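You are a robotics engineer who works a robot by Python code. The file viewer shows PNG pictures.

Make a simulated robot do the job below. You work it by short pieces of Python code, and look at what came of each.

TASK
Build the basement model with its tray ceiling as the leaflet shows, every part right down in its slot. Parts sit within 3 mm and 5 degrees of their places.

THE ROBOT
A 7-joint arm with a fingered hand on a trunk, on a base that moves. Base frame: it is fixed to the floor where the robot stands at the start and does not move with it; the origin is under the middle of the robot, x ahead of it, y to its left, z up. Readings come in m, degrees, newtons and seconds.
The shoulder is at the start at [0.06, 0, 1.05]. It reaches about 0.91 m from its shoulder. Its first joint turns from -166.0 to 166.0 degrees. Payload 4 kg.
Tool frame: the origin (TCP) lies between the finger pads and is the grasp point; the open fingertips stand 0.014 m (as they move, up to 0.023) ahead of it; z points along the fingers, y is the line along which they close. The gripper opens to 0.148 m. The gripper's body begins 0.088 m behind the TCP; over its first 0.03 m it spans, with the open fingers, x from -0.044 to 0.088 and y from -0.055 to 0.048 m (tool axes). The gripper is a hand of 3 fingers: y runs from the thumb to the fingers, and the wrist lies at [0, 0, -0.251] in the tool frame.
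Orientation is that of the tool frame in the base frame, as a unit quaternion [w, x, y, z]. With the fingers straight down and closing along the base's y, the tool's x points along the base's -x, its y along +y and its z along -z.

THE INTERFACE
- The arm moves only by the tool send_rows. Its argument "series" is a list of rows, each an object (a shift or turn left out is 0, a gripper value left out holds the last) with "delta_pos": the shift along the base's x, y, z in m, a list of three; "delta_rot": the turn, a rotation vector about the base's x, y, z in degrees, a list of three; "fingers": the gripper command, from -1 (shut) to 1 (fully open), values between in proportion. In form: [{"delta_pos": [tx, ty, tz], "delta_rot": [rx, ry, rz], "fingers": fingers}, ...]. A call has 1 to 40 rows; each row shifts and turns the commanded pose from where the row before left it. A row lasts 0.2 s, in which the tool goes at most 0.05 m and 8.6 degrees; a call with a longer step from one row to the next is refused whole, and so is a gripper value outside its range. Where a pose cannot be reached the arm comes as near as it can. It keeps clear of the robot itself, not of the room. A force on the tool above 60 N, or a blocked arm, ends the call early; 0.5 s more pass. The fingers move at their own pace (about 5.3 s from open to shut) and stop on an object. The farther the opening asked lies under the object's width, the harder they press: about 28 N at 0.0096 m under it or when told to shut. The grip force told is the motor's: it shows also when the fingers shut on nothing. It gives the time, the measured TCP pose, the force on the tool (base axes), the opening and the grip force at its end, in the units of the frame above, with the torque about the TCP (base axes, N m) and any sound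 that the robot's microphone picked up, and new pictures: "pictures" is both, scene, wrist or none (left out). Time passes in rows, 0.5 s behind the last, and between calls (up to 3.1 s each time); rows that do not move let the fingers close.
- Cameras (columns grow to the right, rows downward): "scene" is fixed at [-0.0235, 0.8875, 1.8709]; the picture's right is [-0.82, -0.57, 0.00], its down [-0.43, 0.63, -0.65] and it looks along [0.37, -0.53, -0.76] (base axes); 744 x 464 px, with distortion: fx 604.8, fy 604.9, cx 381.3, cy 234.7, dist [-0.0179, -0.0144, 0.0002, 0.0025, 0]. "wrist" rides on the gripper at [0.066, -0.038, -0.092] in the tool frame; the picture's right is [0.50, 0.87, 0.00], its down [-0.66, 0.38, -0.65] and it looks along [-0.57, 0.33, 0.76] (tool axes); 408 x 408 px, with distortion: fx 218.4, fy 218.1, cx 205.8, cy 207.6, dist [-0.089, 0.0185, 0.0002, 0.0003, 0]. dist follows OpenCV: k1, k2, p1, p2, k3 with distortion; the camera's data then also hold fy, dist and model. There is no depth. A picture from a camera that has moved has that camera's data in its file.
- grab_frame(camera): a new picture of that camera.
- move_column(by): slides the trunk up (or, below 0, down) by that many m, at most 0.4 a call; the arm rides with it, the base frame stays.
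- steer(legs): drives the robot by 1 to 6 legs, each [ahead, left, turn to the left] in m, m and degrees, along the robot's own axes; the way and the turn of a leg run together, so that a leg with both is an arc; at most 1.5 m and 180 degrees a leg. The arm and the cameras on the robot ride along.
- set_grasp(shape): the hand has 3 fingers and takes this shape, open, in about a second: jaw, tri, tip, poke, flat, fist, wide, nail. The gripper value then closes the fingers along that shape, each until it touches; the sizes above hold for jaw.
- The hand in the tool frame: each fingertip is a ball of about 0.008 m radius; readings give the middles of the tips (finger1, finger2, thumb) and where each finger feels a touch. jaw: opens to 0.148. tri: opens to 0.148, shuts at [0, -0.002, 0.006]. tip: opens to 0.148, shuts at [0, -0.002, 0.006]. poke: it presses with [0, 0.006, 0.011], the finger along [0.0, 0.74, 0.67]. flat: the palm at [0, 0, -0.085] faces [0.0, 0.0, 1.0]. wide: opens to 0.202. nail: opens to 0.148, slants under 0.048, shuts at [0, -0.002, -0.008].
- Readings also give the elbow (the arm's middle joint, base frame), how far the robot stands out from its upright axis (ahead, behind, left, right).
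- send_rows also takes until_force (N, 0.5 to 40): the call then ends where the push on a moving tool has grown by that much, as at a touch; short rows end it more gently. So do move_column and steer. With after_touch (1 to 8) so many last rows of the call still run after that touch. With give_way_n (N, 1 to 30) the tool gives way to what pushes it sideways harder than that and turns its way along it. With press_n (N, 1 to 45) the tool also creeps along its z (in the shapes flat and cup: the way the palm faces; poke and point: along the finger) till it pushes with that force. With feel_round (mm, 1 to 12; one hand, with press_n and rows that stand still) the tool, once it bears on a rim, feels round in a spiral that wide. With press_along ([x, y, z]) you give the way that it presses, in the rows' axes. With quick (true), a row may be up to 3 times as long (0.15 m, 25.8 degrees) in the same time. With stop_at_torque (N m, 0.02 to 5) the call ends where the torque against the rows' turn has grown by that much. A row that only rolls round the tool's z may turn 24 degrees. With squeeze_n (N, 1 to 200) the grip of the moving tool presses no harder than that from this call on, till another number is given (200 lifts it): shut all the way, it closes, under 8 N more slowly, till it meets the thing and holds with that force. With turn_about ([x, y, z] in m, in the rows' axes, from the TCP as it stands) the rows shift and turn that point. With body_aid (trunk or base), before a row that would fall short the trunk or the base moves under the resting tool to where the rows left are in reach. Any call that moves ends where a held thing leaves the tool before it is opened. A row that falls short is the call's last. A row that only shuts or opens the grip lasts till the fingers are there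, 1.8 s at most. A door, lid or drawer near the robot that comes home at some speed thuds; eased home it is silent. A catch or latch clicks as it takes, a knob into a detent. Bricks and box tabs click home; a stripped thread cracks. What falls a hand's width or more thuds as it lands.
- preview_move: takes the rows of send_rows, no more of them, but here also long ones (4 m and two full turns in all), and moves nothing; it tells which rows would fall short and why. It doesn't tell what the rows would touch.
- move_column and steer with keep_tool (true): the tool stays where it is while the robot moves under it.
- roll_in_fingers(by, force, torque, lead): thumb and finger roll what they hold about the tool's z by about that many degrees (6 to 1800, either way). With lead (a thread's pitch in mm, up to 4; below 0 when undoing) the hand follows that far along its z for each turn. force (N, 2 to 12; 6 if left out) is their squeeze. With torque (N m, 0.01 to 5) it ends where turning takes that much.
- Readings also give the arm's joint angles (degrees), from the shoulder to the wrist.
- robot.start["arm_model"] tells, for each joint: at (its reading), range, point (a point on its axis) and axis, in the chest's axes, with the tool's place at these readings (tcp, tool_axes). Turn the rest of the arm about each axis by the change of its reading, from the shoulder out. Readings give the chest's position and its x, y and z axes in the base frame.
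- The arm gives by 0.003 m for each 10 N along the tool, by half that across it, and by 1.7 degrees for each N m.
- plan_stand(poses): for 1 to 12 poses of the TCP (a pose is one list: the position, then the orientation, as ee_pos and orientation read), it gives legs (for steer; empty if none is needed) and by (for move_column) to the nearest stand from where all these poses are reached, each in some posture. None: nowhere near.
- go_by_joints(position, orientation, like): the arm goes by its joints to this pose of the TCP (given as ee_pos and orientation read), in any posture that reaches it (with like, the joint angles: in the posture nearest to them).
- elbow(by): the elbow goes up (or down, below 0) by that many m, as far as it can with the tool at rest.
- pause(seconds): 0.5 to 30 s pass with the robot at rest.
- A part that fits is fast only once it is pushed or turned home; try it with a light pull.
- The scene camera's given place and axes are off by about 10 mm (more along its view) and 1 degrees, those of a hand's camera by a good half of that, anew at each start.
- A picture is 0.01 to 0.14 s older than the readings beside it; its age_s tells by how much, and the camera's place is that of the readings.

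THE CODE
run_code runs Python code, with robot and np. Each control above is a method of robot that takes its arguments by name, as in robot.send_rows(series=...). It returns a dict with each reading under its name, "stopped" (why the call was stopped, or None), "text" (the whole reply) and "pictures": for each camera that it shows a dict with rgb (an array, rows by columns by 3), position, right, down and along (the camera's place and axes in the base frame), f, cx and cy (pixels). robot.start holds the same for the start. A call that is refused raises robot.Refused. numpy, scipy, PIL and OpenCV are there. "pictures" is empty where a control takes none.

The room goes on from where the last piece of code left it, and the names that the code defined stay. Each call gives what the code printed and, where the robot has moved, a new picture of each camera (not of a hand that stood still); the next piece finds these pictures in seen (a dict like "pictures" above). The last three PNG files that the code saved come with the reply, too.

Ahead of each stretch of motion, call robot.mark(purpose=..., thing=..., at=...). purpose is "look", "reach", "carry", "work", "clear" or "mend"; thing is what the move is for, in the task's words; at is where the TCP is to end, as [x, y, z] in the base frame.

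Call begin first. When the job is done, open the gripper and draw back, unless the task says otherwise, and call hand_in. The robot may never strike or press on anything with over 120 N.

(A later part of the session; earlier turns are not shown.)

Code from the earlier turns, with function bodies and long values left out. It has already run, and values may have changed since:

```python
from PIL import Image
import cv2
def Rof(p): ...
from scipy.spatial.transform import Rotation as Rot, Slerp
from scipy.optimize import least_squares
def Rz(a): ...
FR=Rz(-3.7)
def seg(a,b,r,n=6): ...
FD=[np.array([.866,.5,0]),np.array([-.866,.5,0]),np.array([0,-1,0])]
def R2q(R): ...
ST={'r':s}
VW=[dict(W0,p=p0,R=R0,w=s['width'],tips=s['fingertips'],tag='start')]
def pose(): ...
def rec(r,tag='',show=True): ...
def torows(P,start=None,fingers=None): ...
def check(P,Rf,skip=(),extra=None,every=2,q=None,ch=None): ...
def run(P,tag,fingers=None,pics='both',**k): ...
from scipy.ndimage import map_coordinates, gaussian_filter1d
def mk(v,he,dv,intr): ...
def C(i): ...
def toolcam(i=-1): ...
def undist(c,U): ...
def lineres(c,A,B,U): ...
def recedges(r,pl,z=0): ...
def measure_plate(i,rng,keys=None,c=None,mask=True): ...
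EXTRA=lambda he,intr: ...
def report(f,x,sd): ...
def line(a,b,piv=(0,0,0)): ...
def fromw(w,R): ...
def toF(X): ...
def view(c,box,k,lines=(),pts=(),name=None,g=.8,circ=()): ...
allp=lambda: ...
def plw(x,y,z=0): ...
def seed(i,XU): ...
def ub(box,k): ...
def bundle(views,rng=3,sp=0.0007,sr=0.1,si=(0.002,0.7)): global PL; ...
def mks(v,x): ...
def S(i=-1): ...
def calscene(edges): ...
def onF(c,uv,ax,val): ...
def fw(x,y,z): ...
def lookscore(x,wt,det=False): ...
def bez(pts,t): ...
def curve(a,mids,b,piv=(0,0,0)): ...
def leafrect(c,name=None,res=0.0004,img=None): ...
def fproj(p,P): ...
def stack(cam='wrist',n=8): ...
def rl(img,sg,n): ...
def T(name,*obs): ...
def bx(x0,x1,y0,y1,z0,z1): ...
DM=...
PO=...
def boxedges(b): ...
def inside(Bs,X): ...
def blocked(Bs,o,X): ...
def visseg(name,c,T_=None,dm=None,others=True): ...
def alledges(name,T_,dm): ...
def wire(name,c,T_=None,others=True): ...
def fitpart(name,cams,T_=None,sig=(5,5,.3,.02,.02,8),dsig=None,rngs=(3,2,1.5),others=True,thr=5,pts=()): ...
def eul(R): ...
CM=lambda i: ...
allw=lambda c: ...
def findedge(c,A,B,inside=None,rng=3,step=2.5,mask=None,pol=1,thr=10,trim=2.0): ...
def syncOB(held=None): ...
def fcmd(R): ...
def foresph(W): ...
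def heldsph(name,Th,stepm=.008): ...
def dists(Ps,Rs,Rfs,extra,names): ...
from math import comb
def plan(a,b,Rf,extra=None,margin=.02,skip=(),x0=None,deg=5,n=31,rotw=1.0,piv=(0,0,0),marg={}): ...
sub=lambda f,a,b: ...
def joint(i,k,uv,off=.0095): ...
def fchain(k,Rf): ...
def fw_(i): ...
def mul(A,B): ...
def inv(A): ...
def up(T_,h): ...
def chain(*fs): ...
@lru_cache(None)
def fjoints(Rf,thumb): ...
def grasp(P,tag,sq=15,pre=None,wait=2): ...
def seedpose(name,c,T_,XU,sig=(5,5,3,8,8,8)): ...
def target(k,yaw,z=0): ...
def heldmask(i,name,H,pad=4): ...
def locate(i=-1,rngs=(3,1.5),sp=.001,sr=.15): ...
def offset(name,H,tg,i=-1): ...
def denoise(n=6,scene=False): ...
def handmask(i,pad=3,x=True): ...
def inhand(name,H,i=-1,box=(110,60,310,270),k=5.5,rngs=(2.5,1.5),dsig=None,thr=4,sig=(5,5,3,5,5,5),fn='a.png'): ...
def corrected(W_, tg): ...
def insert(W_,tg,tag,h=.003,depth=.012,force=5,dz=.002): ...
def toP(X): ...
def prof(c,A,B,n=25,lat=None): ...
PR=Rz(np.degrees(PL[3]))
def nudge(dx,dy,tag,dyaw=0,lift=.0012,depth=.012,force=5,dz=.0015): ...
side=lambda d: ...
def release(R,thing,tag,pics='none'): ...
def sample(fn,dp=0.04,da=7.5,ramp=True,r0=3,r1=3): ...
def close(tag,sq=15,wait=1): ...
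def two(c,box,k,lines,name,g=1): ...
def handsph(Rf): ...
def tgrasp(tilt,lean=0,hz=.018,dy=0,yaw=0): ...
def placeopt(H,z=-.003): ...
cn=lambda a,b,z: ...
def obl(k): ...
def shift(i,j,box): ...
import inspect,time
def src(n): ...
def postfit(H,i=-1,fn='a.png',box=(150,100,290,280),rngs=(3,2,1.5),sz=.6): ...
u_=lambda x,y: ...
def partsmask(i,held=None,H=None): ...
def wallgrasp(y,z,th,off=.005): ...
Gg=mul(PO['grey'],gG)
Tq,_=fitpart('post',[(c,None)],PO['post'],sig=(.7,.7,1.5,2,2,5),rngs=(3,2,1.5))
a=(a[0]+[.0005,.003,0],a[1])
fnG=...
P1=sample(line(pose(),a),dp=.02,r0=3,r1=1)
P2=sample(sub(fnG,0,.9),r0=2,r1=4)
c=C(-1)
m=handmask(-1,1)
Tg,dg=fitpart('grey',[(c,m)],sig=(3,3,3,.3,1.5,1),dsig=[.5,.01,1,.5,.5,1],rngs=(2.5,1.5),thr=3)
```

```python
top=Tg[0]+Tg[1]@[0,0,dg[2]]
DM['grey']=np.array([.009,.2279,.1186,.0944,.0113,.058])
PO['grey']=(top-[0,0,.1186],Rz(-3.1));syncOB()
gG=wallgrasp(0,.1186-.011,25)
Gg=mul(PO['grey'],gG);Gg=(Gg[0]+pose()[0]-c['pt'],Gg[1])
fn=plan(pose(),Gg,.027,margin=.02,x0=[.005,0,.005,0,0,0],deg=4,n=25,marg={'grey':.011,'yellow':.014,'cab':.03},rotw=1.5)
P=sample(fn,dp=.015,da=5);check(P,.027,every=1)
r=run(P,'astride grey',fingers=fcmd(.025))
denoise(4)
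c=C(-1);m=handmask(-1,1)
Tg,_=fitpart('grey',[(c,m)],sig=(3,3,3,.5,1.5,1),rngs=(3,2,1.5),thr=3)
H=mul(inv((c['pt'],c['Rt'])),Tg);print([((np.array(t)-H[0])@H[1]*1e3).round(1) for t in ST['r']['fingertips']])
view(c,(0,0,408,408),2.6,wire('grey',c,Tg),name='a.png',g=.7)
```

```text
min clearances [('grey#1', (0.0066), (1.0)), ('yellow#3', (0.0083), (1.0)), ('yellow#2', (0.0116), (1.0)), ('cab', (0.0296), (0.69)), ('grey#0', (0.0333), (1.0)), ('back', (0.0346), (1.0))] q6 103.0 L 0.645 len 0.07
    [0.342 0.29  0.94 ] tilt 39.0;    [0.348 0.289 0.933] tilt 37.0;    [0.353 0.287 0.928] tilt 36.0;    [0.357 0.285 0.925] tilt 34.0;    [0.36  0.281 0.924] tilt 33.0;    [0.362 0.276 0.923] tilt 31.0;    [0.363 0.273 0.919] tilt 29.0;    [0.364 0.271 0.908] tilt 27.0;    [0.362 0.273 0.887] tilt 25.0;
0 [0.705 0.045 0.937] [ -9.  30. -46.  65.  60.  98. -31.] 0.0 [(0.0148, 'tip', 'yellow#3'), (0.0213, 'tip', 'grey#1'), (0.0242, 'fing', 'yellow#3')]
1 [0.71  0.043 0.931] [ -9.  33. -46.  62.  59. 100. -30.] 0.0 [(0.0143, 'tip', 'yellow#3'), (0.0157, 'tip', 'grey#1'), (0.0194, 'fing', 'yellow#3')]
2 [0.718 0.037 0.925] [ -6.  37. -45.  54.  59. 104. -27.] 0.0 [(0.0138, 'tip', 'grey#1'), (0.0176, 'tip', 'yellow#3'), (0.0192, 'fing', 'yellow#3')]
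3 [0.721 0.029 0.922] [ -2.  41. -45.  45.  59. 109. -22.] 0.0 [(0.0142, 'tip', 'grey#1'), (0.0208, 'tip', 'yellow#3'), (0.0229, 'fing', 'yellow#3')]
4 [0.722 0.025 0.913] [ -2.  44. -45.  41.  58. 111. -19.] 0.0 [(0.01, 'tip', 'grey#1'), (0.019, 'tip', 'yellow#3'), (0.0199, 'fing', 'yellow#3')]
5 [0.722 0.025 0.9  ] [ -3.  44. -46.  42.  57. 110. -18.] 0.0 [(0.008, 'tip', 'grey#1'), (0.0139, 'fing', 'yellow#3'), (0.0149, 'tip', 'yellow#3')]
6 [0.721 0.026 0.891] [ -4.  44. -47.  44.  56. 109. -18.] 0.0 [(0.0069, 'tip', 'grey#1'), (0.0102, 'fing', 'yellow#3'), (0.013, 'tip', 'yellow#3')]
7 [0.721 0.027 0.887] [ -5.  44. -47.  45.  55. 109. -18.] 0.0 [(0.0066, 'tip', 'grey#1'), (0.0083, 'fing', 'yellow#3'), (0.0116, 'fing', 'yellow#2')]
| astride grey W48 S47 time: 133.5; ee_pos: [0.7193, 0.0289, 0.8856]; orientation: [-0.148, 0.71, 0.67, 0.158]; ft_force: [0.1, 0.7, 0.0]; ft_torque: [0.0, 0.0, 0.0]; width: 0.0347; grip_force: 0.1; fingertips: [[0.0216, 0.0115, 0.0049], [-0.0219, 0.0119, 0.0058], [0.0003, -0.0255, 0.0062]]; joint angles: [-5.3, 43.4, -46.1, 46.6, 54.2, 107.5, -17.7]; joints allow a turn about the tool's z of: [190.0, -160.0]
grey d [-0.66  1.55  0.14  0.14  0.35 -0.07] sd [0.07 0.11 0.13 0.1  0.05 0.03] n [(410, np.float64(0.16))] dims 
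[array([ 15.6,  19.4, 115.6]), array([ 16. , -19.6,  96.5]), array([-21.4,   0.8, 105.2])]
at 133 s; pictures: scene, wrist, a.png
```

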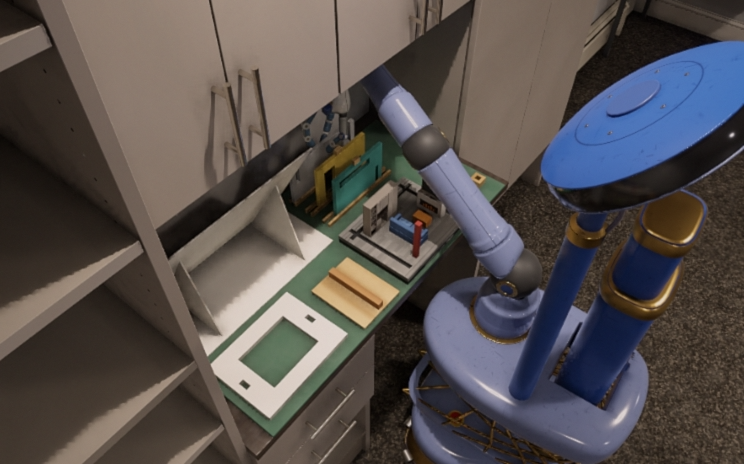

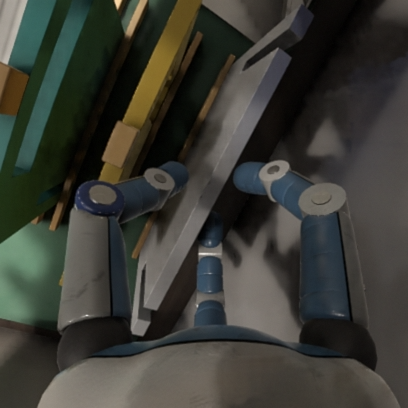

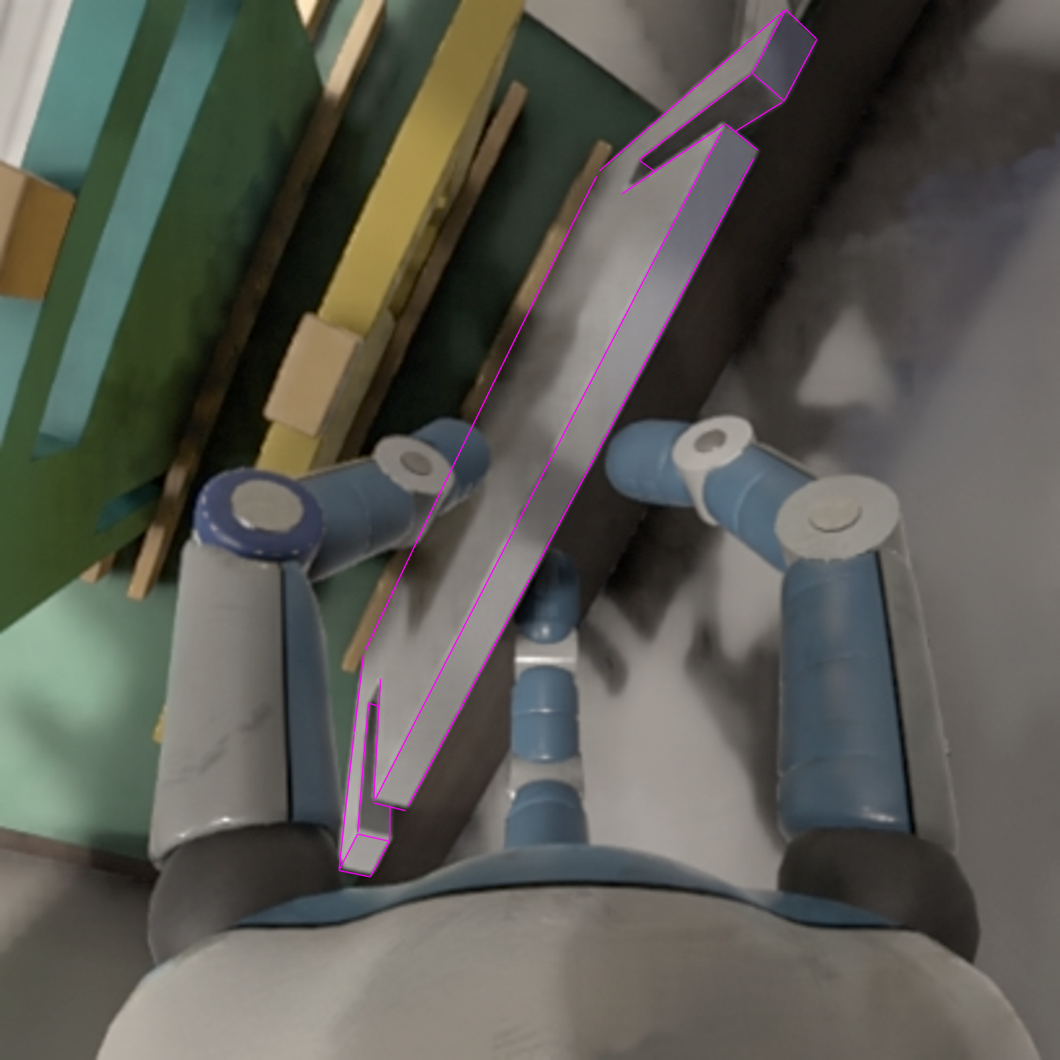

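```python
r=rec(robot.send_rows(series=[{'delta_pos':[.0008,0,.003]},{'fingers':-1},{},{}],pictures='both',squeeze_n=10),'grip grey')
denoise(4)
c=C(-1)
Hg=inhand('grey',mul(inv((c['pt'],c['Rt'])),Tg),box=(100,0,340,350),k=3,rngs=(4,2.5,1.5),thr=3)
print([((np.array(t)-Hg[0])@Hg[1]*1e3).round(1) for t in ST['r']['fingertips']])
W_=offset('grey',Hg,Tg)
```

```text
| grip grey W49 S48 time: 135.8; ee_pos: [0.7216, 0.0294, 0.8891]; orientation: [-0.148, 0.71, 0.671, 0.157]; ft_force: [-0.8, -0.2, -0.2]; mean force: [-0.05, 0.1, 0.05]; ft_torque: [0.0, -0.02, 0.02]; width: 0.0136; grip_force: 10.5; fingertips: [[0.005, 0.0059, 0.0041], [-0.009, 0.006, 0.0032], [0.0, -0.0153, 0.0055]]; touch: [[0.004, 0.0008, 0.0041], [-0.0063, 0.0024, 0.0031], [0.0006, -0.0097, 0.0048]]; joint angles: [-4.8, 43.8, -45.8, 45.1, 54.5, 108.2, -17.0]; joints allow a turn about the tool's z of: [190.0, -160.0]
grey d [-1.09  0.24 -0.59  0.16 -0.32  0.58] sd [0.11 0.1  0.18 0.04 0.14 0.05] n [(331, np.float64(0.18))] dims 
  in hand [-0.0479 -0.0065  0.104 ] [154.78  -0.58  90.62]
[array([ 10.8,   5.4, 113.1]), array([ 11.1,  -7.7, 107.9]), array([-10.3,   1.3, 109.4])]
off target (plate axes, mm) [ 0.24 -1.24  0.07] deg [-0.32  0.39 -0.46]
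at 136 s; pictures: scene, wrist, a.png
```

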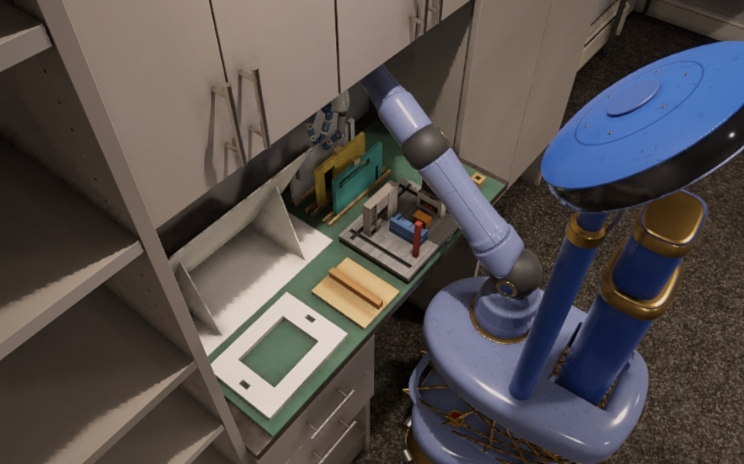

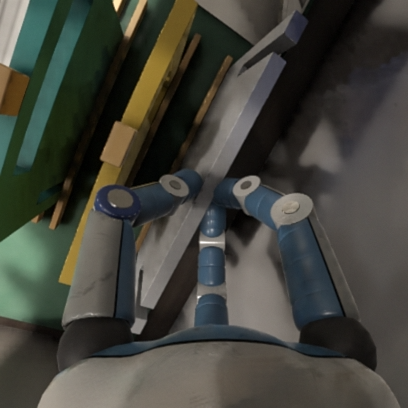

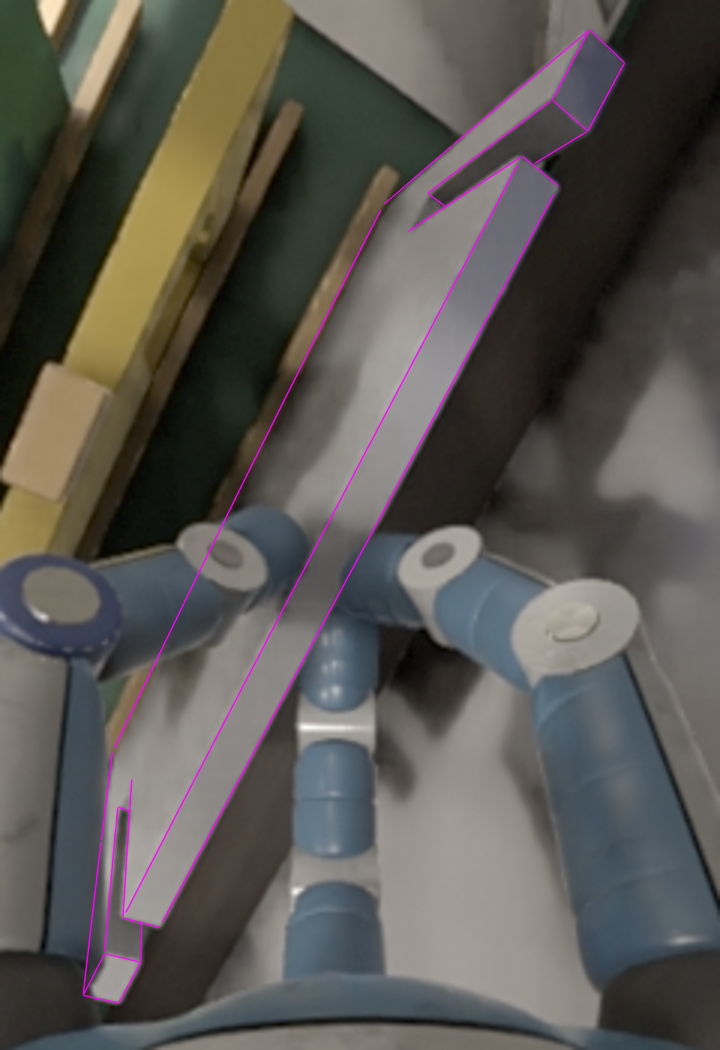

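```python
s=inspect.getsource(plan).replace("[1,1,1,rotw,rotw,rotw]","np.r_[1,1,1,np.broadcast_to(rotw,3)]").replace("max_nfev=40","max_nfev=60")
exec(s)
syncOB('grey')
tgG=target('B',0);print(toF(tgG[0]))
def bez0(a,b,mids,deg,piv):
    # offsets of the inner control points so that the curve passes near the given tool poses
    l=line(a,b,piv);ts=np.linspace(0,1,len(mids)+2)[1:-1];O=[]
    for t,m in zip(ts,mids):
        p,R=l(t);O.append(np.r_[m[0]+m[1]@piv-p-R@piv,Rot.from_matrix(m[1]@R.T).as_rotvec()/5])
    Bm=np.array([[comb(deg,k)*t**k*(1-t)**(deg-k) for k in range(1,deg)] for t in ts])
    return np.linalg.lstsq(np.vstack([Bm,.02*np.eye(deg-1)]),np.vstack([O,np.zeros((deg-1,6))]),rcond=None)[0].ravel()
wp=lambda x,y,psi,h,H:mul((fw(x,y,.775+h),FR@Rz(psi)),inv(H))
a=up(pose(),.02);b=mul((tgG[0]+PR@[.012,0,.011],tgG[1]),inv(Hg))
mids=[wp(*v,Hg) for v in[(.35,.2,-10,.03),(.315,.125,-42,.03),(.25,.108,-62,.03),(.17,.11,-58,.033),(.155,.14,-28,.036),(.185,.21,-5,.036)]]
t0=time.time()
fn=plan(a,b,.012,extra=heldsph('grey',Hg),margin=.022,x0=bez0(a,b,mids,8,np.zeros(3)),deg=8,n=50,rotw=[12,12,.6],marg={'rack':.013,'plate':.013,'desk':.02,'holder':.013})
P=sample(line(pose(),a),dp=.008,r1=1)+sample(fn,dp=.03,da=6);print(len(P),time.time()-t0);check(P,.012,extra=heldsph('grey',Hg))
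print([eul(mul(p,Hg)[1]).round(0).tolist() for p in P[::3]])
print(robot.preview_move(series=torows(P[:40]))['text'])
```

```text
[0.1605 0.2907 0.7964]
min clearances [('rack', (0.0069), (0.0)), ('plate#0', (0.0108), (0.99)), ('bar#0', (0.018), (1.0)), ('holder#0', (0.0188), (0.52)), ('cab', (0.019), (0.96)), ('desk', (0.019), (0.0))] q6 105.0 L 0.648 len 0.535
    [0.363 0.275 0.909] tilt 25.0;    [0.349 0.191 0.918] tilt 25.0;    [0.302 0.138 0.919] tilt 25.0;    [0.237 0.107 0.919] tilt 25.0;    [0.174 0.096 0.922] tilt 25.0;    [0.134 0.104 0.926] tilt 25.0;    [0.13  0.136 0.928] tilt 25.0;    [0.158 0.196 0.925] tilt 25.0;    [0.177 0.29  0.922] tilt 25.0;
30 53.515101194381714
0 [0.722 0.029 0.891] [ -5.  44. -46.  44.  55. 109. -16.] 0.0 [(-0.0036, 'held', 'rack'), (0.0013, 'held', 'desk'), (0.0174, 'fing', 'yellow#3')]
2 [0.722 0.029 0.902] [ -3.  45. -45.  40.  55. 111. -15.] 0.0 [(0.0002, 'held', 'rack'), (0.0124, 'held', 'desk'), (0.0231, 'fing', 'yellow#3')]
4 [0.722 0.024 0.91 ] [ -2.  44. -45.  39.  56. 111. -13.] 0.0 [(0.0077, 'held', 'rack'), (0.0198, 'held', 'desk'), (0.0283, 'fing', 'yellow#3')]
6 [ 0.719 -0.003  0.913] [ -3.  41. -48.  46.  55. 107.  -8.] 0.0 [(0.0114, 'held', 'rack'), (0.0233, 'held', 'desk'), (0.0271, 'wrist', 'cab')]
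8 [ 0.711 -0.036  0.916] [ -5.  37. -52.  54.  54. 102.  -4.] 0.0 [(0.0147, 'held', 'rack'), (0.0241, 'wrist', 'cab'), (0.0243, 'fore', 'cab')]
10 [ 0.694 -0.068  0.918] [ -8.  33. -57.  64.  52.  96.   1.] 0.0 [(0.0164, 'held', 'rack'), (0.0223, 'wrist', 'cab'), (0.0226, 'fore', 'cab')]
12 [ 0.66  -0.099  0.919] [-13.  26. -63.  75.  48.  89.   6.] 0.0 [(0.0169, 'held', 'rack'), (0.0219, 'wrist', 'cab'), (0.0222, 'fore', 'cab')]
14 [ 0.606 -0.125  0.919] [-23.  17. -71.  87.  40.  81.  12.] 0.0 [(0.017, 'held', 'rack'), (0.0214, 'fore', 'cab'), (0.022, 'wrist', 'cab')]
16 [ 0.546 -0.137  0.92 ] [-31.  -2. -68.  97.  20.  72.  24.] 0.0 [(0.0187, 'held', 'rack'), (0.0236, 'fore', 'right'), (0.0236, 'wrist', 'right')]
18 [ 0.487 -0.13   0.925] [-24. -18. -55. 103.   7.  73.  31.] 0.0 [(0.0214, 'held', 'holder#0'), (0.0226, 'held', 'teal#0'), (0.0227, 'held', 'teal#2')]
20 [ 0.483 -0.089  0.928] [-27. -20. -52. 105.   7.  76.  26.] 0.0 [(0.0174, 'held', 'plate#0'), (0.0247, 'held', 'teal#1'), (0.0248, 'held', 'teal#2')]
22 [ 0.506 -0.046  0.926] [-34. -16. -55. 103.  11.  77.  17.] 0.0 [(0.015, 'held', 'plate#0'), (0.0218, 'held', 'teal#1'), (0.022, 'held', 'teal#2')]
24 [ 0.525 -0.008  0.923] [-40.  -9. -59. 100.  17.  81.   6.] 0.0 [(0.0124, 'held', 'plate#0'), (0.0247, 'wrist', 'cab'), (0.0249, 'fore', 'cab')]
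26 [0.535 0.026 0.922] [-42.  -3. -61.  97.  23.  86.  -6.] 0.0 [(0.011, 'held', 'plate#0'), (0.019, 'wrist', 'cab'), (0.0193, 'fore', 'cab')]
28 [0.538 0.051 0.922] [-42.   2. -60.  94.  26.  90. -15.] 0.0 [(0.0109, 'held', 'plate#0'), (0.0175, 'fore', 'cab'), (0.0181, 'held', 'bar#0')]
29 [0.538 0.056 0.922] [-42.   3. -60.  94.  27.  91. -16.] 0.0 [(0.0109, 'held', 'plate#0'), (0.0175, 'fore', 'cab'), (0.018, 'held', 'bar#0')]
[[-0.0, 1.0, -4.0], [-0.0, 1.0, -4.0], [-0.0, 1.0, -16.0], [-0.0, 1.0, -34.0], [-0.0, 0.0, -52.0], [-0.0, 0.0, -65.0], [0.0, 0.0, -64.0], [0.0, -0.0, -46.0], [0.0, -0.0, -28.0], [0.0, -0.0, -9.0]]
every row is in reach
fingertips at the last pose, as now bent (base frame): [[0.544, 0.06, 0.921], [0.543, 0.048, 0.916], [0.523, 0.057, 0.918]]
at 136 s; pictures: scene, wrist
```

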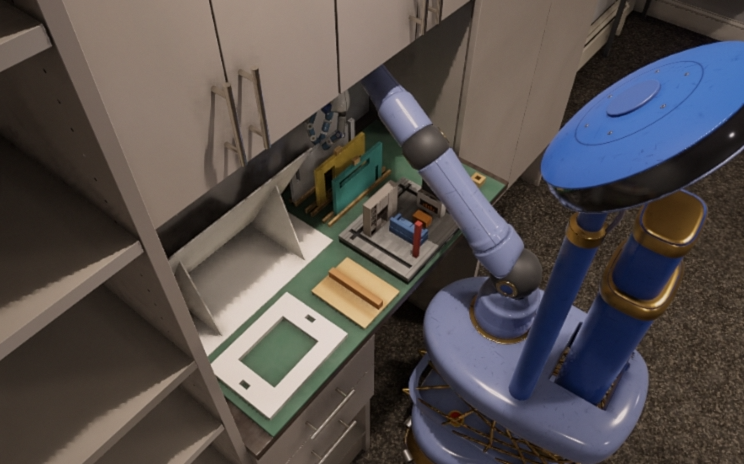

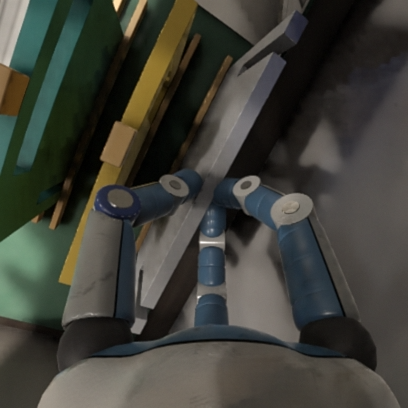

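```python
robot.mark(purpose='carry',thing='back wall',at=mul(up(tgG,-.007),inv(Hg))[0].tolist())
r=run(sample(line(pose(),a),dp=.008,r1=2),'lift grey')
denoise(4)
Hg2=inhand('grey',Hg,box=(100,0,340,350),k=3,rngs=(5,3,2,1.5),thr=3)
print([((np.array(t)-Hg2[0])@Hg2[1]*1e3).round(1) for t in ST['r']['fingertips']])
W_=offset('grey',Hg2,Tg)
```

```text
| lift grey W50 S49 time: 137.1; ee_pos: [0.7213, 0.027, 0.91]; orientation: [-0.148, 0.71, 0.67, 0.158]; ft_force: [-0.4, 0.7, -0.8]; ft_torque: [0.0, -0.02, 0.01]; width: 0.0132; grip_force: 10.0; fingertips: [[0.0052, 0.0054, 0.0052], [-0.009, 0.0051, 0.0027], [-0.0001, -0.016, 0.0057]]; touch: [[0.0038, 0.0, 0.0052], [-0.0072, 0.0002, 0.0031], [-0.0005, -0.0116, 0.0047]]; joint angles: [-1.5, 45.1, -44.5, 37.3, 56.1, 112.1, -13.1]; joints allow a turn about the tool's z of: [180.0, -160.0]
grey d [ 0.89 -4.31 -3.47  0.77  3.74  0.45] sd [0.27 0.15 0.58 0.06 0.27 0.09] n [(286, np.float64(0.17))] dims 
  in hand [-0.047  -0.0108  0.1005] [158.51  -1.4   91.01]
[array([ 13. ,  13.8, 108.3]), array([ 12.8,  -0.3, 105.4]), array([ -8.3,   8.9, 105.2])]
off target (plate axes, mm) [-4.28 -3.59 24.24] deg [ 3.45  1.24 -0.57]
at 137 s; pictures: scene, wrist, a.png
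```

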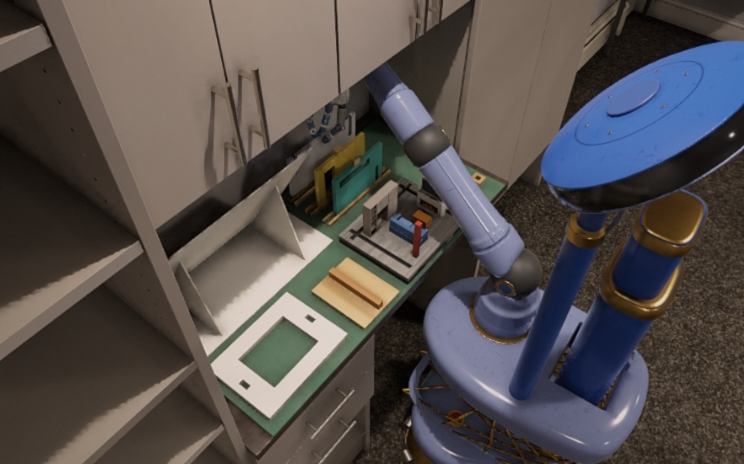

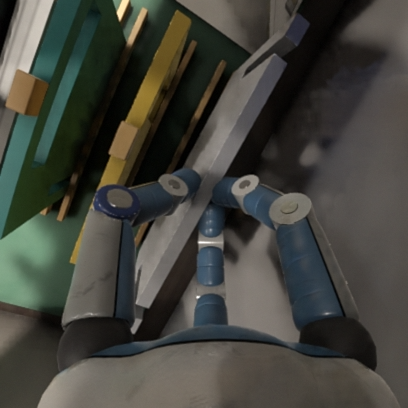

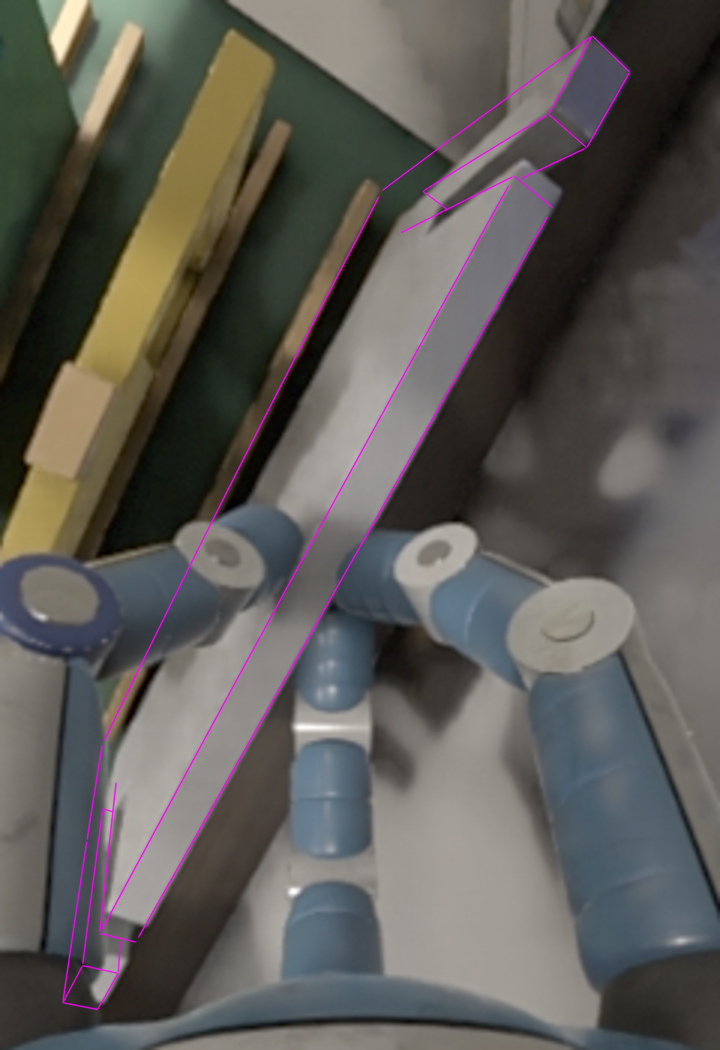

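```python
from scipy.ndimage import gaussian_filter, distance_transform_edt
from scipy.optimize import minimize
def edgepts(name,c,H,m,step=3.):
    A,B=alledges(name,H,DM[name]);X=[];D=[]
    for n,a,e in visseg(name,c,H,DM[name],False):
        p,q=A[n]+a*(B[n]-A[n]),A[n]+e*(B[n]-A[n]);Y=np.linspace(p,q,60);Xc=(Y-c['position'])@Rof(c);Y=Y[(Xc[:,2]>.02)&(np.hypot(Xc[:,0],Xc[:,1])<1.4*Xc[:,2])]
        if len(Y)<3:continue
        U=fproj(c,Y);L=np.r_[0,np.cumsum(np.linalg.norm(np.diff(U,axis=0),axis=1))];k=max(2,int(min(L[-1]/step,6+L[-1]/12)))
        for j in np.searchsorted(L,(np.arange(k)+.5)/k*L[-1]):
            u=U[j]
            if 3<u[0]<c['rgb'].shape[1]-4 and 3<u[1]<c['rgb'].shape[0]-4 and (m is None or not m[int(u[1]),int(u[0])]):X.append(Y[j]);D.append((q-p)/np.linalg.norm(q-p))
    return np.array(X),np.array(D)
def coarse(name,H,i=-1,piv=(0,-.005,.005),rs=(8,5,6),N=6000,st=1.0):
    c=toolcam(i);m=handmask(i,1,False);X,D=edgepts(name,c,H,m);piv=np.array(piv);im=np.log(c['rgb'].astype('f4')+25)
    U=fproj(c,X);t=fproj(c,X+D*1e-3)-U;t/=np.linalg.norm(t,axis=1)[:,None];nn=np.c_[-t[:,1],t[:,0]];bi=(np.round(np.arctan2(nn[:,1],nn[:,0])/np.pi*12)%12).astype(int)
    gx=np.stack([gaussian_filter(im[...,k],.8,order=(0,1)) for k in range(3)],-1);gy=np.stack([gaussian_filter(im[...,k],.8,order=(1,0)) for k in range(3)],-1)
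    E=[];mag=(gx**2+gy**2).mean(-1)+1e-9
    for k in range(12):
        g=((gx*np.cos(k*np.pi/12)+gy*np.sin(k*np.pi/12))**2).mean(-1);E.append(np.sqrt(g)/(np.sqrt(g)+.04)*(g/mag)**2)
    un=lambda x:(lambda R:(piv+R@(H[0]-piv)+x[3:]*1e-3,R@H[1]))(Rot.from_rotvec(np.radians(x[:3])).as_matrix())
    def sc(x,E_):
        u=fproj(c,(X-piv)@Rot.from_rotvec(np.radians(x[:3])).as_matrix().T+piv+x[3:]*1e-3)
        return -map_coordinates(E_,[bi,u[:,1],u[:,0]],order=1).mean()+.003*((x[3:]/st)**2).sum()
    E0=np.array(E);E1=gaussian_filter(E0,(0,1.5,1.5));rng=np.random.default_rng(0);xs=np.c_[rng.uniform(-1,1,(N,3))*rs,rng.normal(0,st*.5,(N,3))];xs[0]=0
    s=np.array([sc(x,E1) for x in xs]);out=[]
    for x in xs[np.argsort(s)[:10]]:
        for E_ in(E1,E0): r=minimize(sc,x,args=(E_,),method='Nelder-Mead',options=dict(initial_simplex=x+np.vstack([np.zeros(6),.5*np.eye(6)]),maxfev=400,xatol=.02));x=r.x
        out.append((r.fun,x))
    out.sort(key=lambda o:o[0]);print('coarse',[(round(o[0],3),o[1].round(1).tolist()) for o in out[:1]+out[4:5]]);return un(out[0][1])
Hg2=inhand('grey',coarse('grey',Hg),box=(100,0,340,350),k=3,rngs=(2,1.5),thr=3,sig=(2,2,2,2,2,2))
tipsin=lambda H:print('tips in part',[((np.array(t)-H[0])@H[1]*1e3).round(1).tolist() for t in ST['r']['fingertips']])
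tipsin(Hg2);W_=offset('grey',Hg2,Tg)
```

```text
coarse [(np.float64(-0.724), [-3.1, -0.5, 0.1, -0.0, -0.7, 0.0]), (np.float64(-0.724), [-3.1, -0.5, 0.1, -0.0, -0.7, 0.0])]
grey d [ 0.23  0.14 -2.56 -0.42  0.45 -0.31] sd [0.16 0.13 0.52 0.04 0.15 0.05] n [(323, np.float64(0.13))] dims 
  in hand [-0.0486 -0.0018  0.101 ] [154.75   2.97  90.44]
tips in part [[11.7, 8.1, 109.1], [11.7, -5.8, 105.4], [-9.6, 2.9, 107.4]]
off target (plate axes, mm) [ 4.76 -4.84 23.2 ] deg [-0.33 -2.95 -1.85]
at 137 s; pictures: a.png
```

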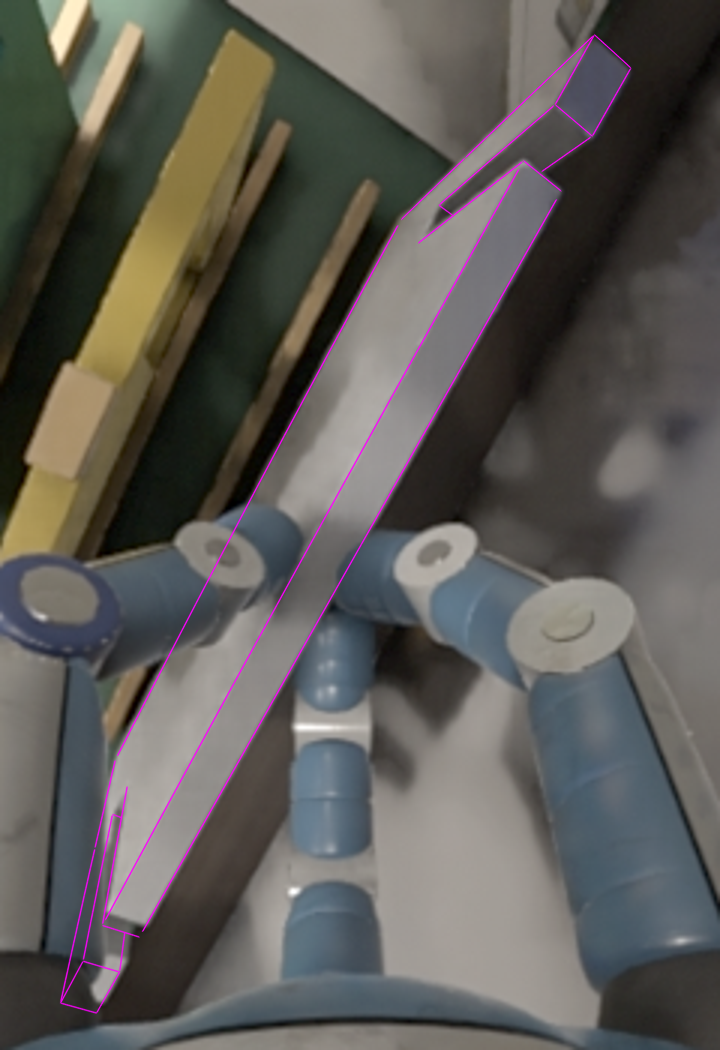

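```python
def handmask2(i,pad=1):
    c=toolcam(i);m=np.zeros((408,408),'u1');cv2.fillPoly(m,[np.array([(34,407),(45,380),(56,368),(56,330),(70,315),(128,315),(132,338),(170,326),(210,321),(250,326),(296,338),(300,315),(362,315),(378,345),(378,365),(398,407)],'i4')],1)
    for k,t in enumerate(VW[i]['tips']):
        t=np.array(t);ch=[np.array(q) for q in fchain(k,t@FD[k])];d=(t-ch[3])*[1,1,0];ch=[q+d*w for q,w in zip(ch,(0,.55,.85,1))]
        for sp in seg(ch[0],ch[1],.0105,30)+seg(ch[1],ch[2],.0095,12)+seg(ch[2],t,.0085,10)+[np.r_[ch[1],.013]]:
            v=sp[:3]-c['position'];v/=np.linalg.norm(v);e1=np.cross(v,c['right']);e1/=np.linalg.norm(e1);e2=np.cross(v,e1);an=np.linspace(0,6.28,16)[:,None]
            cv2.fillConvexPoly(m,fproj(c,sp[:3]+sp[3]*(np.cos(an)*e1+np.sin(an)*e2)).round().astype('i4'),1)
    return cv2.dilate(m,np.ones((2*pad+1,2*pad+1),'u1'))
def fine(name,H,i=-1,piv=(0,-.005,.005),st=.25,rngs=(2,1.5),thr=3,xm=None,box=None,k=3,fn='a.png'):
    c=toolcam(i);m=handmask2(i);piv=np.array(piv);x=np.zeros(6);sg=np.array([2,2,2,st,st,st])
    if xm is not None:m=m|xm
    un=lambda x:(lambda R:(piv+R@(H[0]-piv)+x[3:]*1e-3,R@H[1]))(Rot.from_rotvec(np.radians(x[:3])).as_matrix())
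    for rng in rngs:
        Tc=un(x);A,B=alledges(name,Tc,DM[name]);U=[];I=[]
        for n,a,e in visseg(name,c,Tc,DM[name],False):
            u=findedge(c,A[n]+a*(B[n]-A[n]),A[n]+e*(B[n]-A[n]),None,rng,2.,m,0,thr);U.append(u);I+=[n]*len(u)
        U=np.vstack(U);I=np.array(I);w=np.minimum(1,np.sqrt(12/np.bincount(I)[I]))
        def f(x,raw=False):
            A,B=alledges(name,un(x),DM[name]);r=lineres(c,A[I],B[I],U)
            if raw:return r
            r=r/.4;return np.r_[w*np.sign(r)*np.sqrt(np.log1p(r*r)),x/sg]
        r=least_squares(f,x,x_scale=sg);x=r.x
    H=un(x);print('fine',name,x.round(2),'sd',np.sqrt(np.diag(np.linalg.inv(r.jac.T@r.jac))).round(2),len(U),np.median(abs(f(x,True))).round(2),H[0],eul(H[1]))
    if box:
        c2=dict(c,rgb=np.where(m[...,None]>0,c['rgb']*.7,c['rgb']).astype('u1'));Image.fromarray(np.hstack([view(c,box,k,g=.65),view(c2,box,k,wire(name,c,H,False),g=.65)])).save(fn)
    return H
exec(inspect.getsource(coarse).replace("handmask(i,1,False)","handmask2(i)"))
Hg2=fine('grey',coarse('grey',Hg),box=(100,0,320,350));tipsin(Hg2);W_=offset('grey',Hg2,Tg)
fn0=fn
a=pose();b=mul((tgG[0]+PR@[.008,0,.011],tgG[1]),inv(Hg2))
dH=mul(Hg,inv(Hg2));mids=[mul(fn0(t),(dH[0]*t,Rot.from_rotvec(Rot.from_matrix(dH[1]).as_rotvec()*t).as_matrix())) for t in np.linspace(0,1,14)[1:-1]]
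fn=plan(a,b,.012,extra=heldsph('grey',Hg2),margin=.022,x0=bez0(a,b,mids,8,np.zeros(3)),deg=8,n=40,rotw=[8,8,.6],marg={'rack':.013,'plate':.013,'desk':.02,'holder':.013})
P=sample(fn,dp=.03,da=6,r1=4);print(len(P));check(P,.012,extra=heldsph('grey',Hg2))
```

```text
coarse [(np.float64(-0.707), [-3.1, -0.5, 0.1, -0.0, -0.7, 0.1]), (np.float64(-0.707), [-3.1, -0.5, 0.2, -0.0, -0.7, 0.1])]
fine grey [-0.3   0.21 -0.23 -0.13 -0.07  0.11] sd [0.05 0.11 0.05 0.12 0.04 0.1 ] 460 0.39 [-0.0485 -0.0013  0.1039] [154.55   2.82  90.54]
tips in part [[11.1, 6.3, 111.9], [11.0, -7.6, 108.0], [-10.3, 1.1, 110.0]]
off target (plate axes, mm) [ 5.2  -3.54 20.57] deg [-0.54 -2.77 -1.88]
min clearances [('rack', (0.0073), (0.0)), ('plate#0', (0.0108), (0.99)), ('bar#0', (0.014), (1.0)), ('holder#0', (0.018), (0.51)), ('desk', (0.0195), (0.0)), ('cab', (0.0195), (1.0))] q6 105.0 L 0.649 len 0.528
    [0.362 0.273 0.91 ] tilt 25.0;    [0.351 0.193 0.918] tilt 25.0;    [0.303 0.142 0.919] tilt 25.0;    [0.237 0.113 0.92 ] tilt 26.0;    [0.173 0.101 0.922] tilt 26.0;    [0.133 0.106 0.925] tilt 26.0;    [0.129 0.133 0.927] tilt 26.0;    [0.155 0.189 0.925] tilt 26.0;    [0.175 0.29  0.922] tilt 26.0;
27
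0 [0.721 0.022 0.911] [ -2.  44. -45.  39.  56. 111. -12.] 0.0 [(0.0081, 'held', 'rack'), (0.0202, 'held', 'desk'), (0.0294, 'fing', 'yellow#3')]
2 [ 0.72  -0.004  0.914] [ -2.  41. -48.  45.  55. 107.  -8.] 0.0 [(0.0118, 'held', 'rack'), (0.0236, 'held', 'desk'), (0.0267, 'wrist', 'cab')]
4 [ 0.713 -0.035  0.917] [ -4.  38. -51.  53.  54. 102.  -3.] 0.0 [(0.0149, 'held', 'rack'), (0.024, 'wrist', 'cab'), (0.0242, 'fore', 'cab')]
6 [ 0.696 -0.065  0.919] [ -7.  33. -56.  63.  52.  96.   2.] 0.0 [(0.0167, 'held', 'rack'), (0.0224, 'wrist', 'cab'), (0.0226, 'fore', 'cab')]
8 [ 0.663 -0.095  0.919] [-13.  27. -62.  74.  49.  90.   7.] 0.0 [(0.0174, 'held', 'rack'), (0.0219, 'wrist', 'cab'), (0.0222, 'fore', 'cab')]
10 [ 0.609 -0.119  0.919] [-22.  17. -69.  87.  41.  82.  13.] 0.0 [(0.0176, 'held', 'rack'), (0.0214, 'fore', 'cab'), (0.022, 'wrist', 'cab')]
12 [ 0.549 -0.131  0.921] [-30.  -1. -69.  96.  23.  74.  24.] 0.0 [(0.0189, 'held', 'rack'), (0.0227, 'fore', 'right'), (0.0227, 'wrist', 'right')]
14 [ 0.489 -0.129  0.924] [-24. -16. -56. 103.   9.  73.  31.] 0.0 [(0.0198, 'held', 'holder#0'), (0.0229, 'held', 'rack'), (0.0237, 'held', 'teal#2')]
16 [ 0.48  -0.096  0.927] [-27. -18. -55. 103.   9.  78.  24.] 0.0 [(0.0162, 'held', 'plate#0'), (0.0227, 'held', 'holder#0'), (0.0241, 'held', 'teal#2')]
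18 [ 0.5   -0.059  0.926] [-34. -14. -59. 101.  14.  81.  15.] 0.0 [(0.0146, 'held', 'plate#0'), (0.023, 'held', 'teal#1'), (0.0233, 'held', 'teal#2')]
20 [ 0.519 -0.023  0.924] [-39.  -7. -64.  98.  20.  85.   3.] 0.0 [(0.0125, 'held', 'plate#0'), (0.0248, 'wrist', 'cab'), (0.025, 'fore', 'cab')]
22 [0.53  0.013 0.922] [-40.   1. -64.  95.  26.  90.  -8.] 0.0 [(0.0111, 'held', 'plate#0'), (0.0186, 'held', 'bar#0'), (0.0196, 'wrist', 'cab')]
24 [0.534 0.043 0.922] [-40.   5. -62.  93.  29.  94. -16.] 0.0 [(0.0108, 'held', 'plate#0'), (0.0143, 'held', 'bar#0'), (0.0177, 'fore', 'cab')]
26 [0.535 0.056 0.922] [-40.   7. -61.  91.  29.  96. -19.] 0.0 [(0.0109, 'held', 'plate#0'), (0.014, 'held', 'bar#0'), (0.0168, 'fore', 'cab')]
at 137 s; pictures: a.png
```

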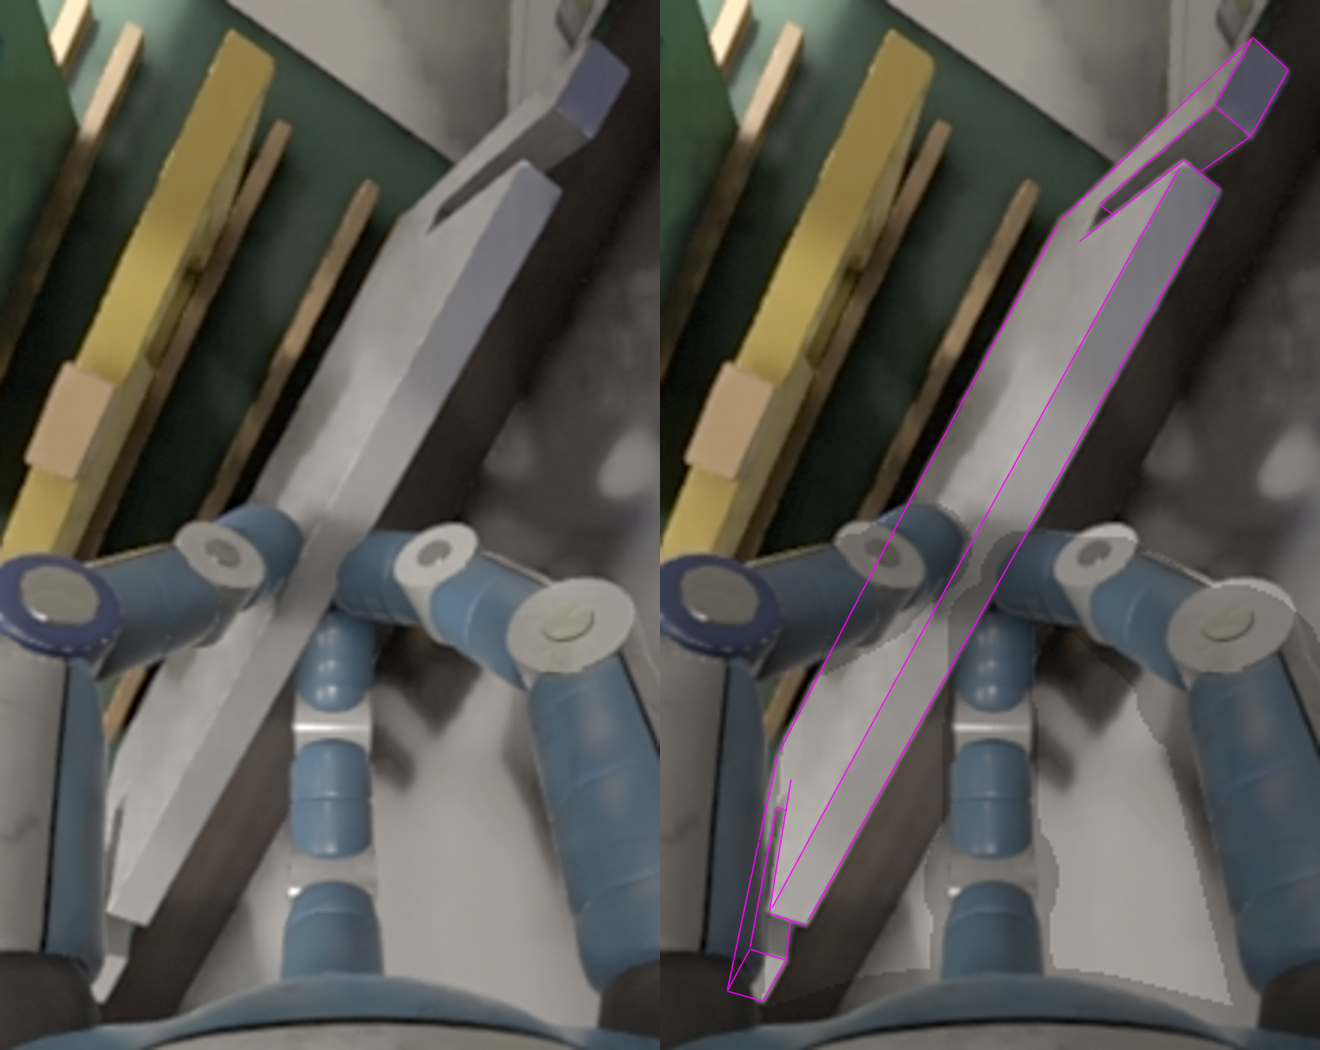

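```python
P=sample(sub(fn,0,.56),dp=.03,da=6,r1=3)
r=run(P,'carry grey 1')
denoise(4)
Hg3=fine('grey',coarse('grey',Hg2),box=(100,0,320,350));tipsin(Hg3);W_=offset('grey',Hg3,mul(P[-1],Hg2))
P=sample(sub(fn,.56,1),dp=.03,da=6,r1=4);check(P,.012,extra=heldsph('grey',Hg3))
view(S(-1),(300,40,600,280),4,wire('grey',S(-1),W_,False),name='b.png')
```

```text
| carry grey 1 W51 S50 time: 140.7; ee_pos: [0.4988, -0.1303, 0.9228]; orientation: [-0.053, 0.953, 0.201, 0.22]; ft_force: [-0.6, -0.1, -0.1]; ft_torque: [0.0, 0.01, -0.03]; width: 0.0144; grip_force: 9.8; fingertips: [[0.0051, 0.0042, 0.004], [-0.0086, 0.0038, 0.0024], [0.0, -0.0161, 0.0054]]; touch: [[0.0052, 0.0003, 0.0052], [-0.0078, -0.0005, 0.0044], [-0.0001, -0.0114, 0.0056]]; joint angles: [-31.8, -18.4, -60.6, 102.4, 5.5, 71.7, 35.5]; joints allow a turn about the tool's z of: [150.0, -270.0]
coarse [(np.float64(-0.668), [-0.2, 2.0, 1.3, -0.5, -0.5, -0.2]), (np.float64(-0.668), [-0.2, 2.1, 1.3, -0.6, -0.5, -0.2])]
fine grey [ 0.02 -0.16 -0.01  0.12  0.09 -0.17] sd [0.05 0.12 0.05 0.13 0.07 0.13] 434 0.33 [-0.0458 -0.0024  0.1051] [156.43   3.    91.94]
tips in part [[10.2, 6.5, 112.7], [10.3, -6.7, 108.7], [-10.0, 1.4, 110.1]]
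off target (plate axes, mm) [4.25 3.25 0.04] deg [ 0.97 -2.13 -1.33]
0 [ 0.489 -0.128  0.924] [-31. -20. -59. 103.   5.  73.  35.] 0.0 [(0.0164, 'held', 'holder#0'), (0.0238, 'held', 'teal#0'), (0.024, 'held', 'teal#2')]
2 [ 0.477 -0.103  0.927] [-33. -23. -58. 104.   4.  77.  31.] 0.0 [(0.0179, 'held', 'plate#0'), (0.0196, 'held', 'holder#0'), (0.0201, 'held', 'teal#0')]
4 [ 0.495 -0.069  0.926] [-41. -20. -62. 102.   7.  79.  23.] 0.0 [(0.015, 'held', 'plate#0'), (0.0201, 'held', 'teal#1'), (0.0208, 'held', 'teal#2')]
6 [ 0.513 -0.035  0.924] [-52. -16. -70.  99.  11.  81.  15.] 0.0 [(0.0117, 'held', 'plate#0'), (0.0224, 'held', 'teal#1'), (0.0229, 'held', 'teal#2')]
8 [ 0.526 -0.001  0.923] [-67. -13. -81.  96.  13.  84.   8.] 0.0 [(0.0093, 'held', 'plate#0'), (0.0198, 'wrist', 'cab'), (0.02, 'fore', 'cab')]
10 [0.533 0.032 0.922] [-84. -16. -89.  93.  10.  87.   5.] 0.0 [(0.0077, 'held', 'plate#0'), (0.0145, 'held', 'bar#0'), (0.0191, 'fore', 'cab')]
12 [0.535 0.052 0.922] [-92. -18. -92.  92.   8.  88.   4.] 0.0 [(0.0074, 'held', 'plate#0'), (0.0127, 'held', 'bar#0'), (0.0189, 'fore', 'cab')]
13 [0.535 0.056 0.922] [-94. -19. -92.  92.   7.  88.   4.] 0.0 [(0.0075, 'held', 'plate#0'), (0.0125, 'held', 'bar#0'), (0.0188, 'fore', 'cab')]
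at 141 s; pictures: scene, wrist, a.png, b.png
```

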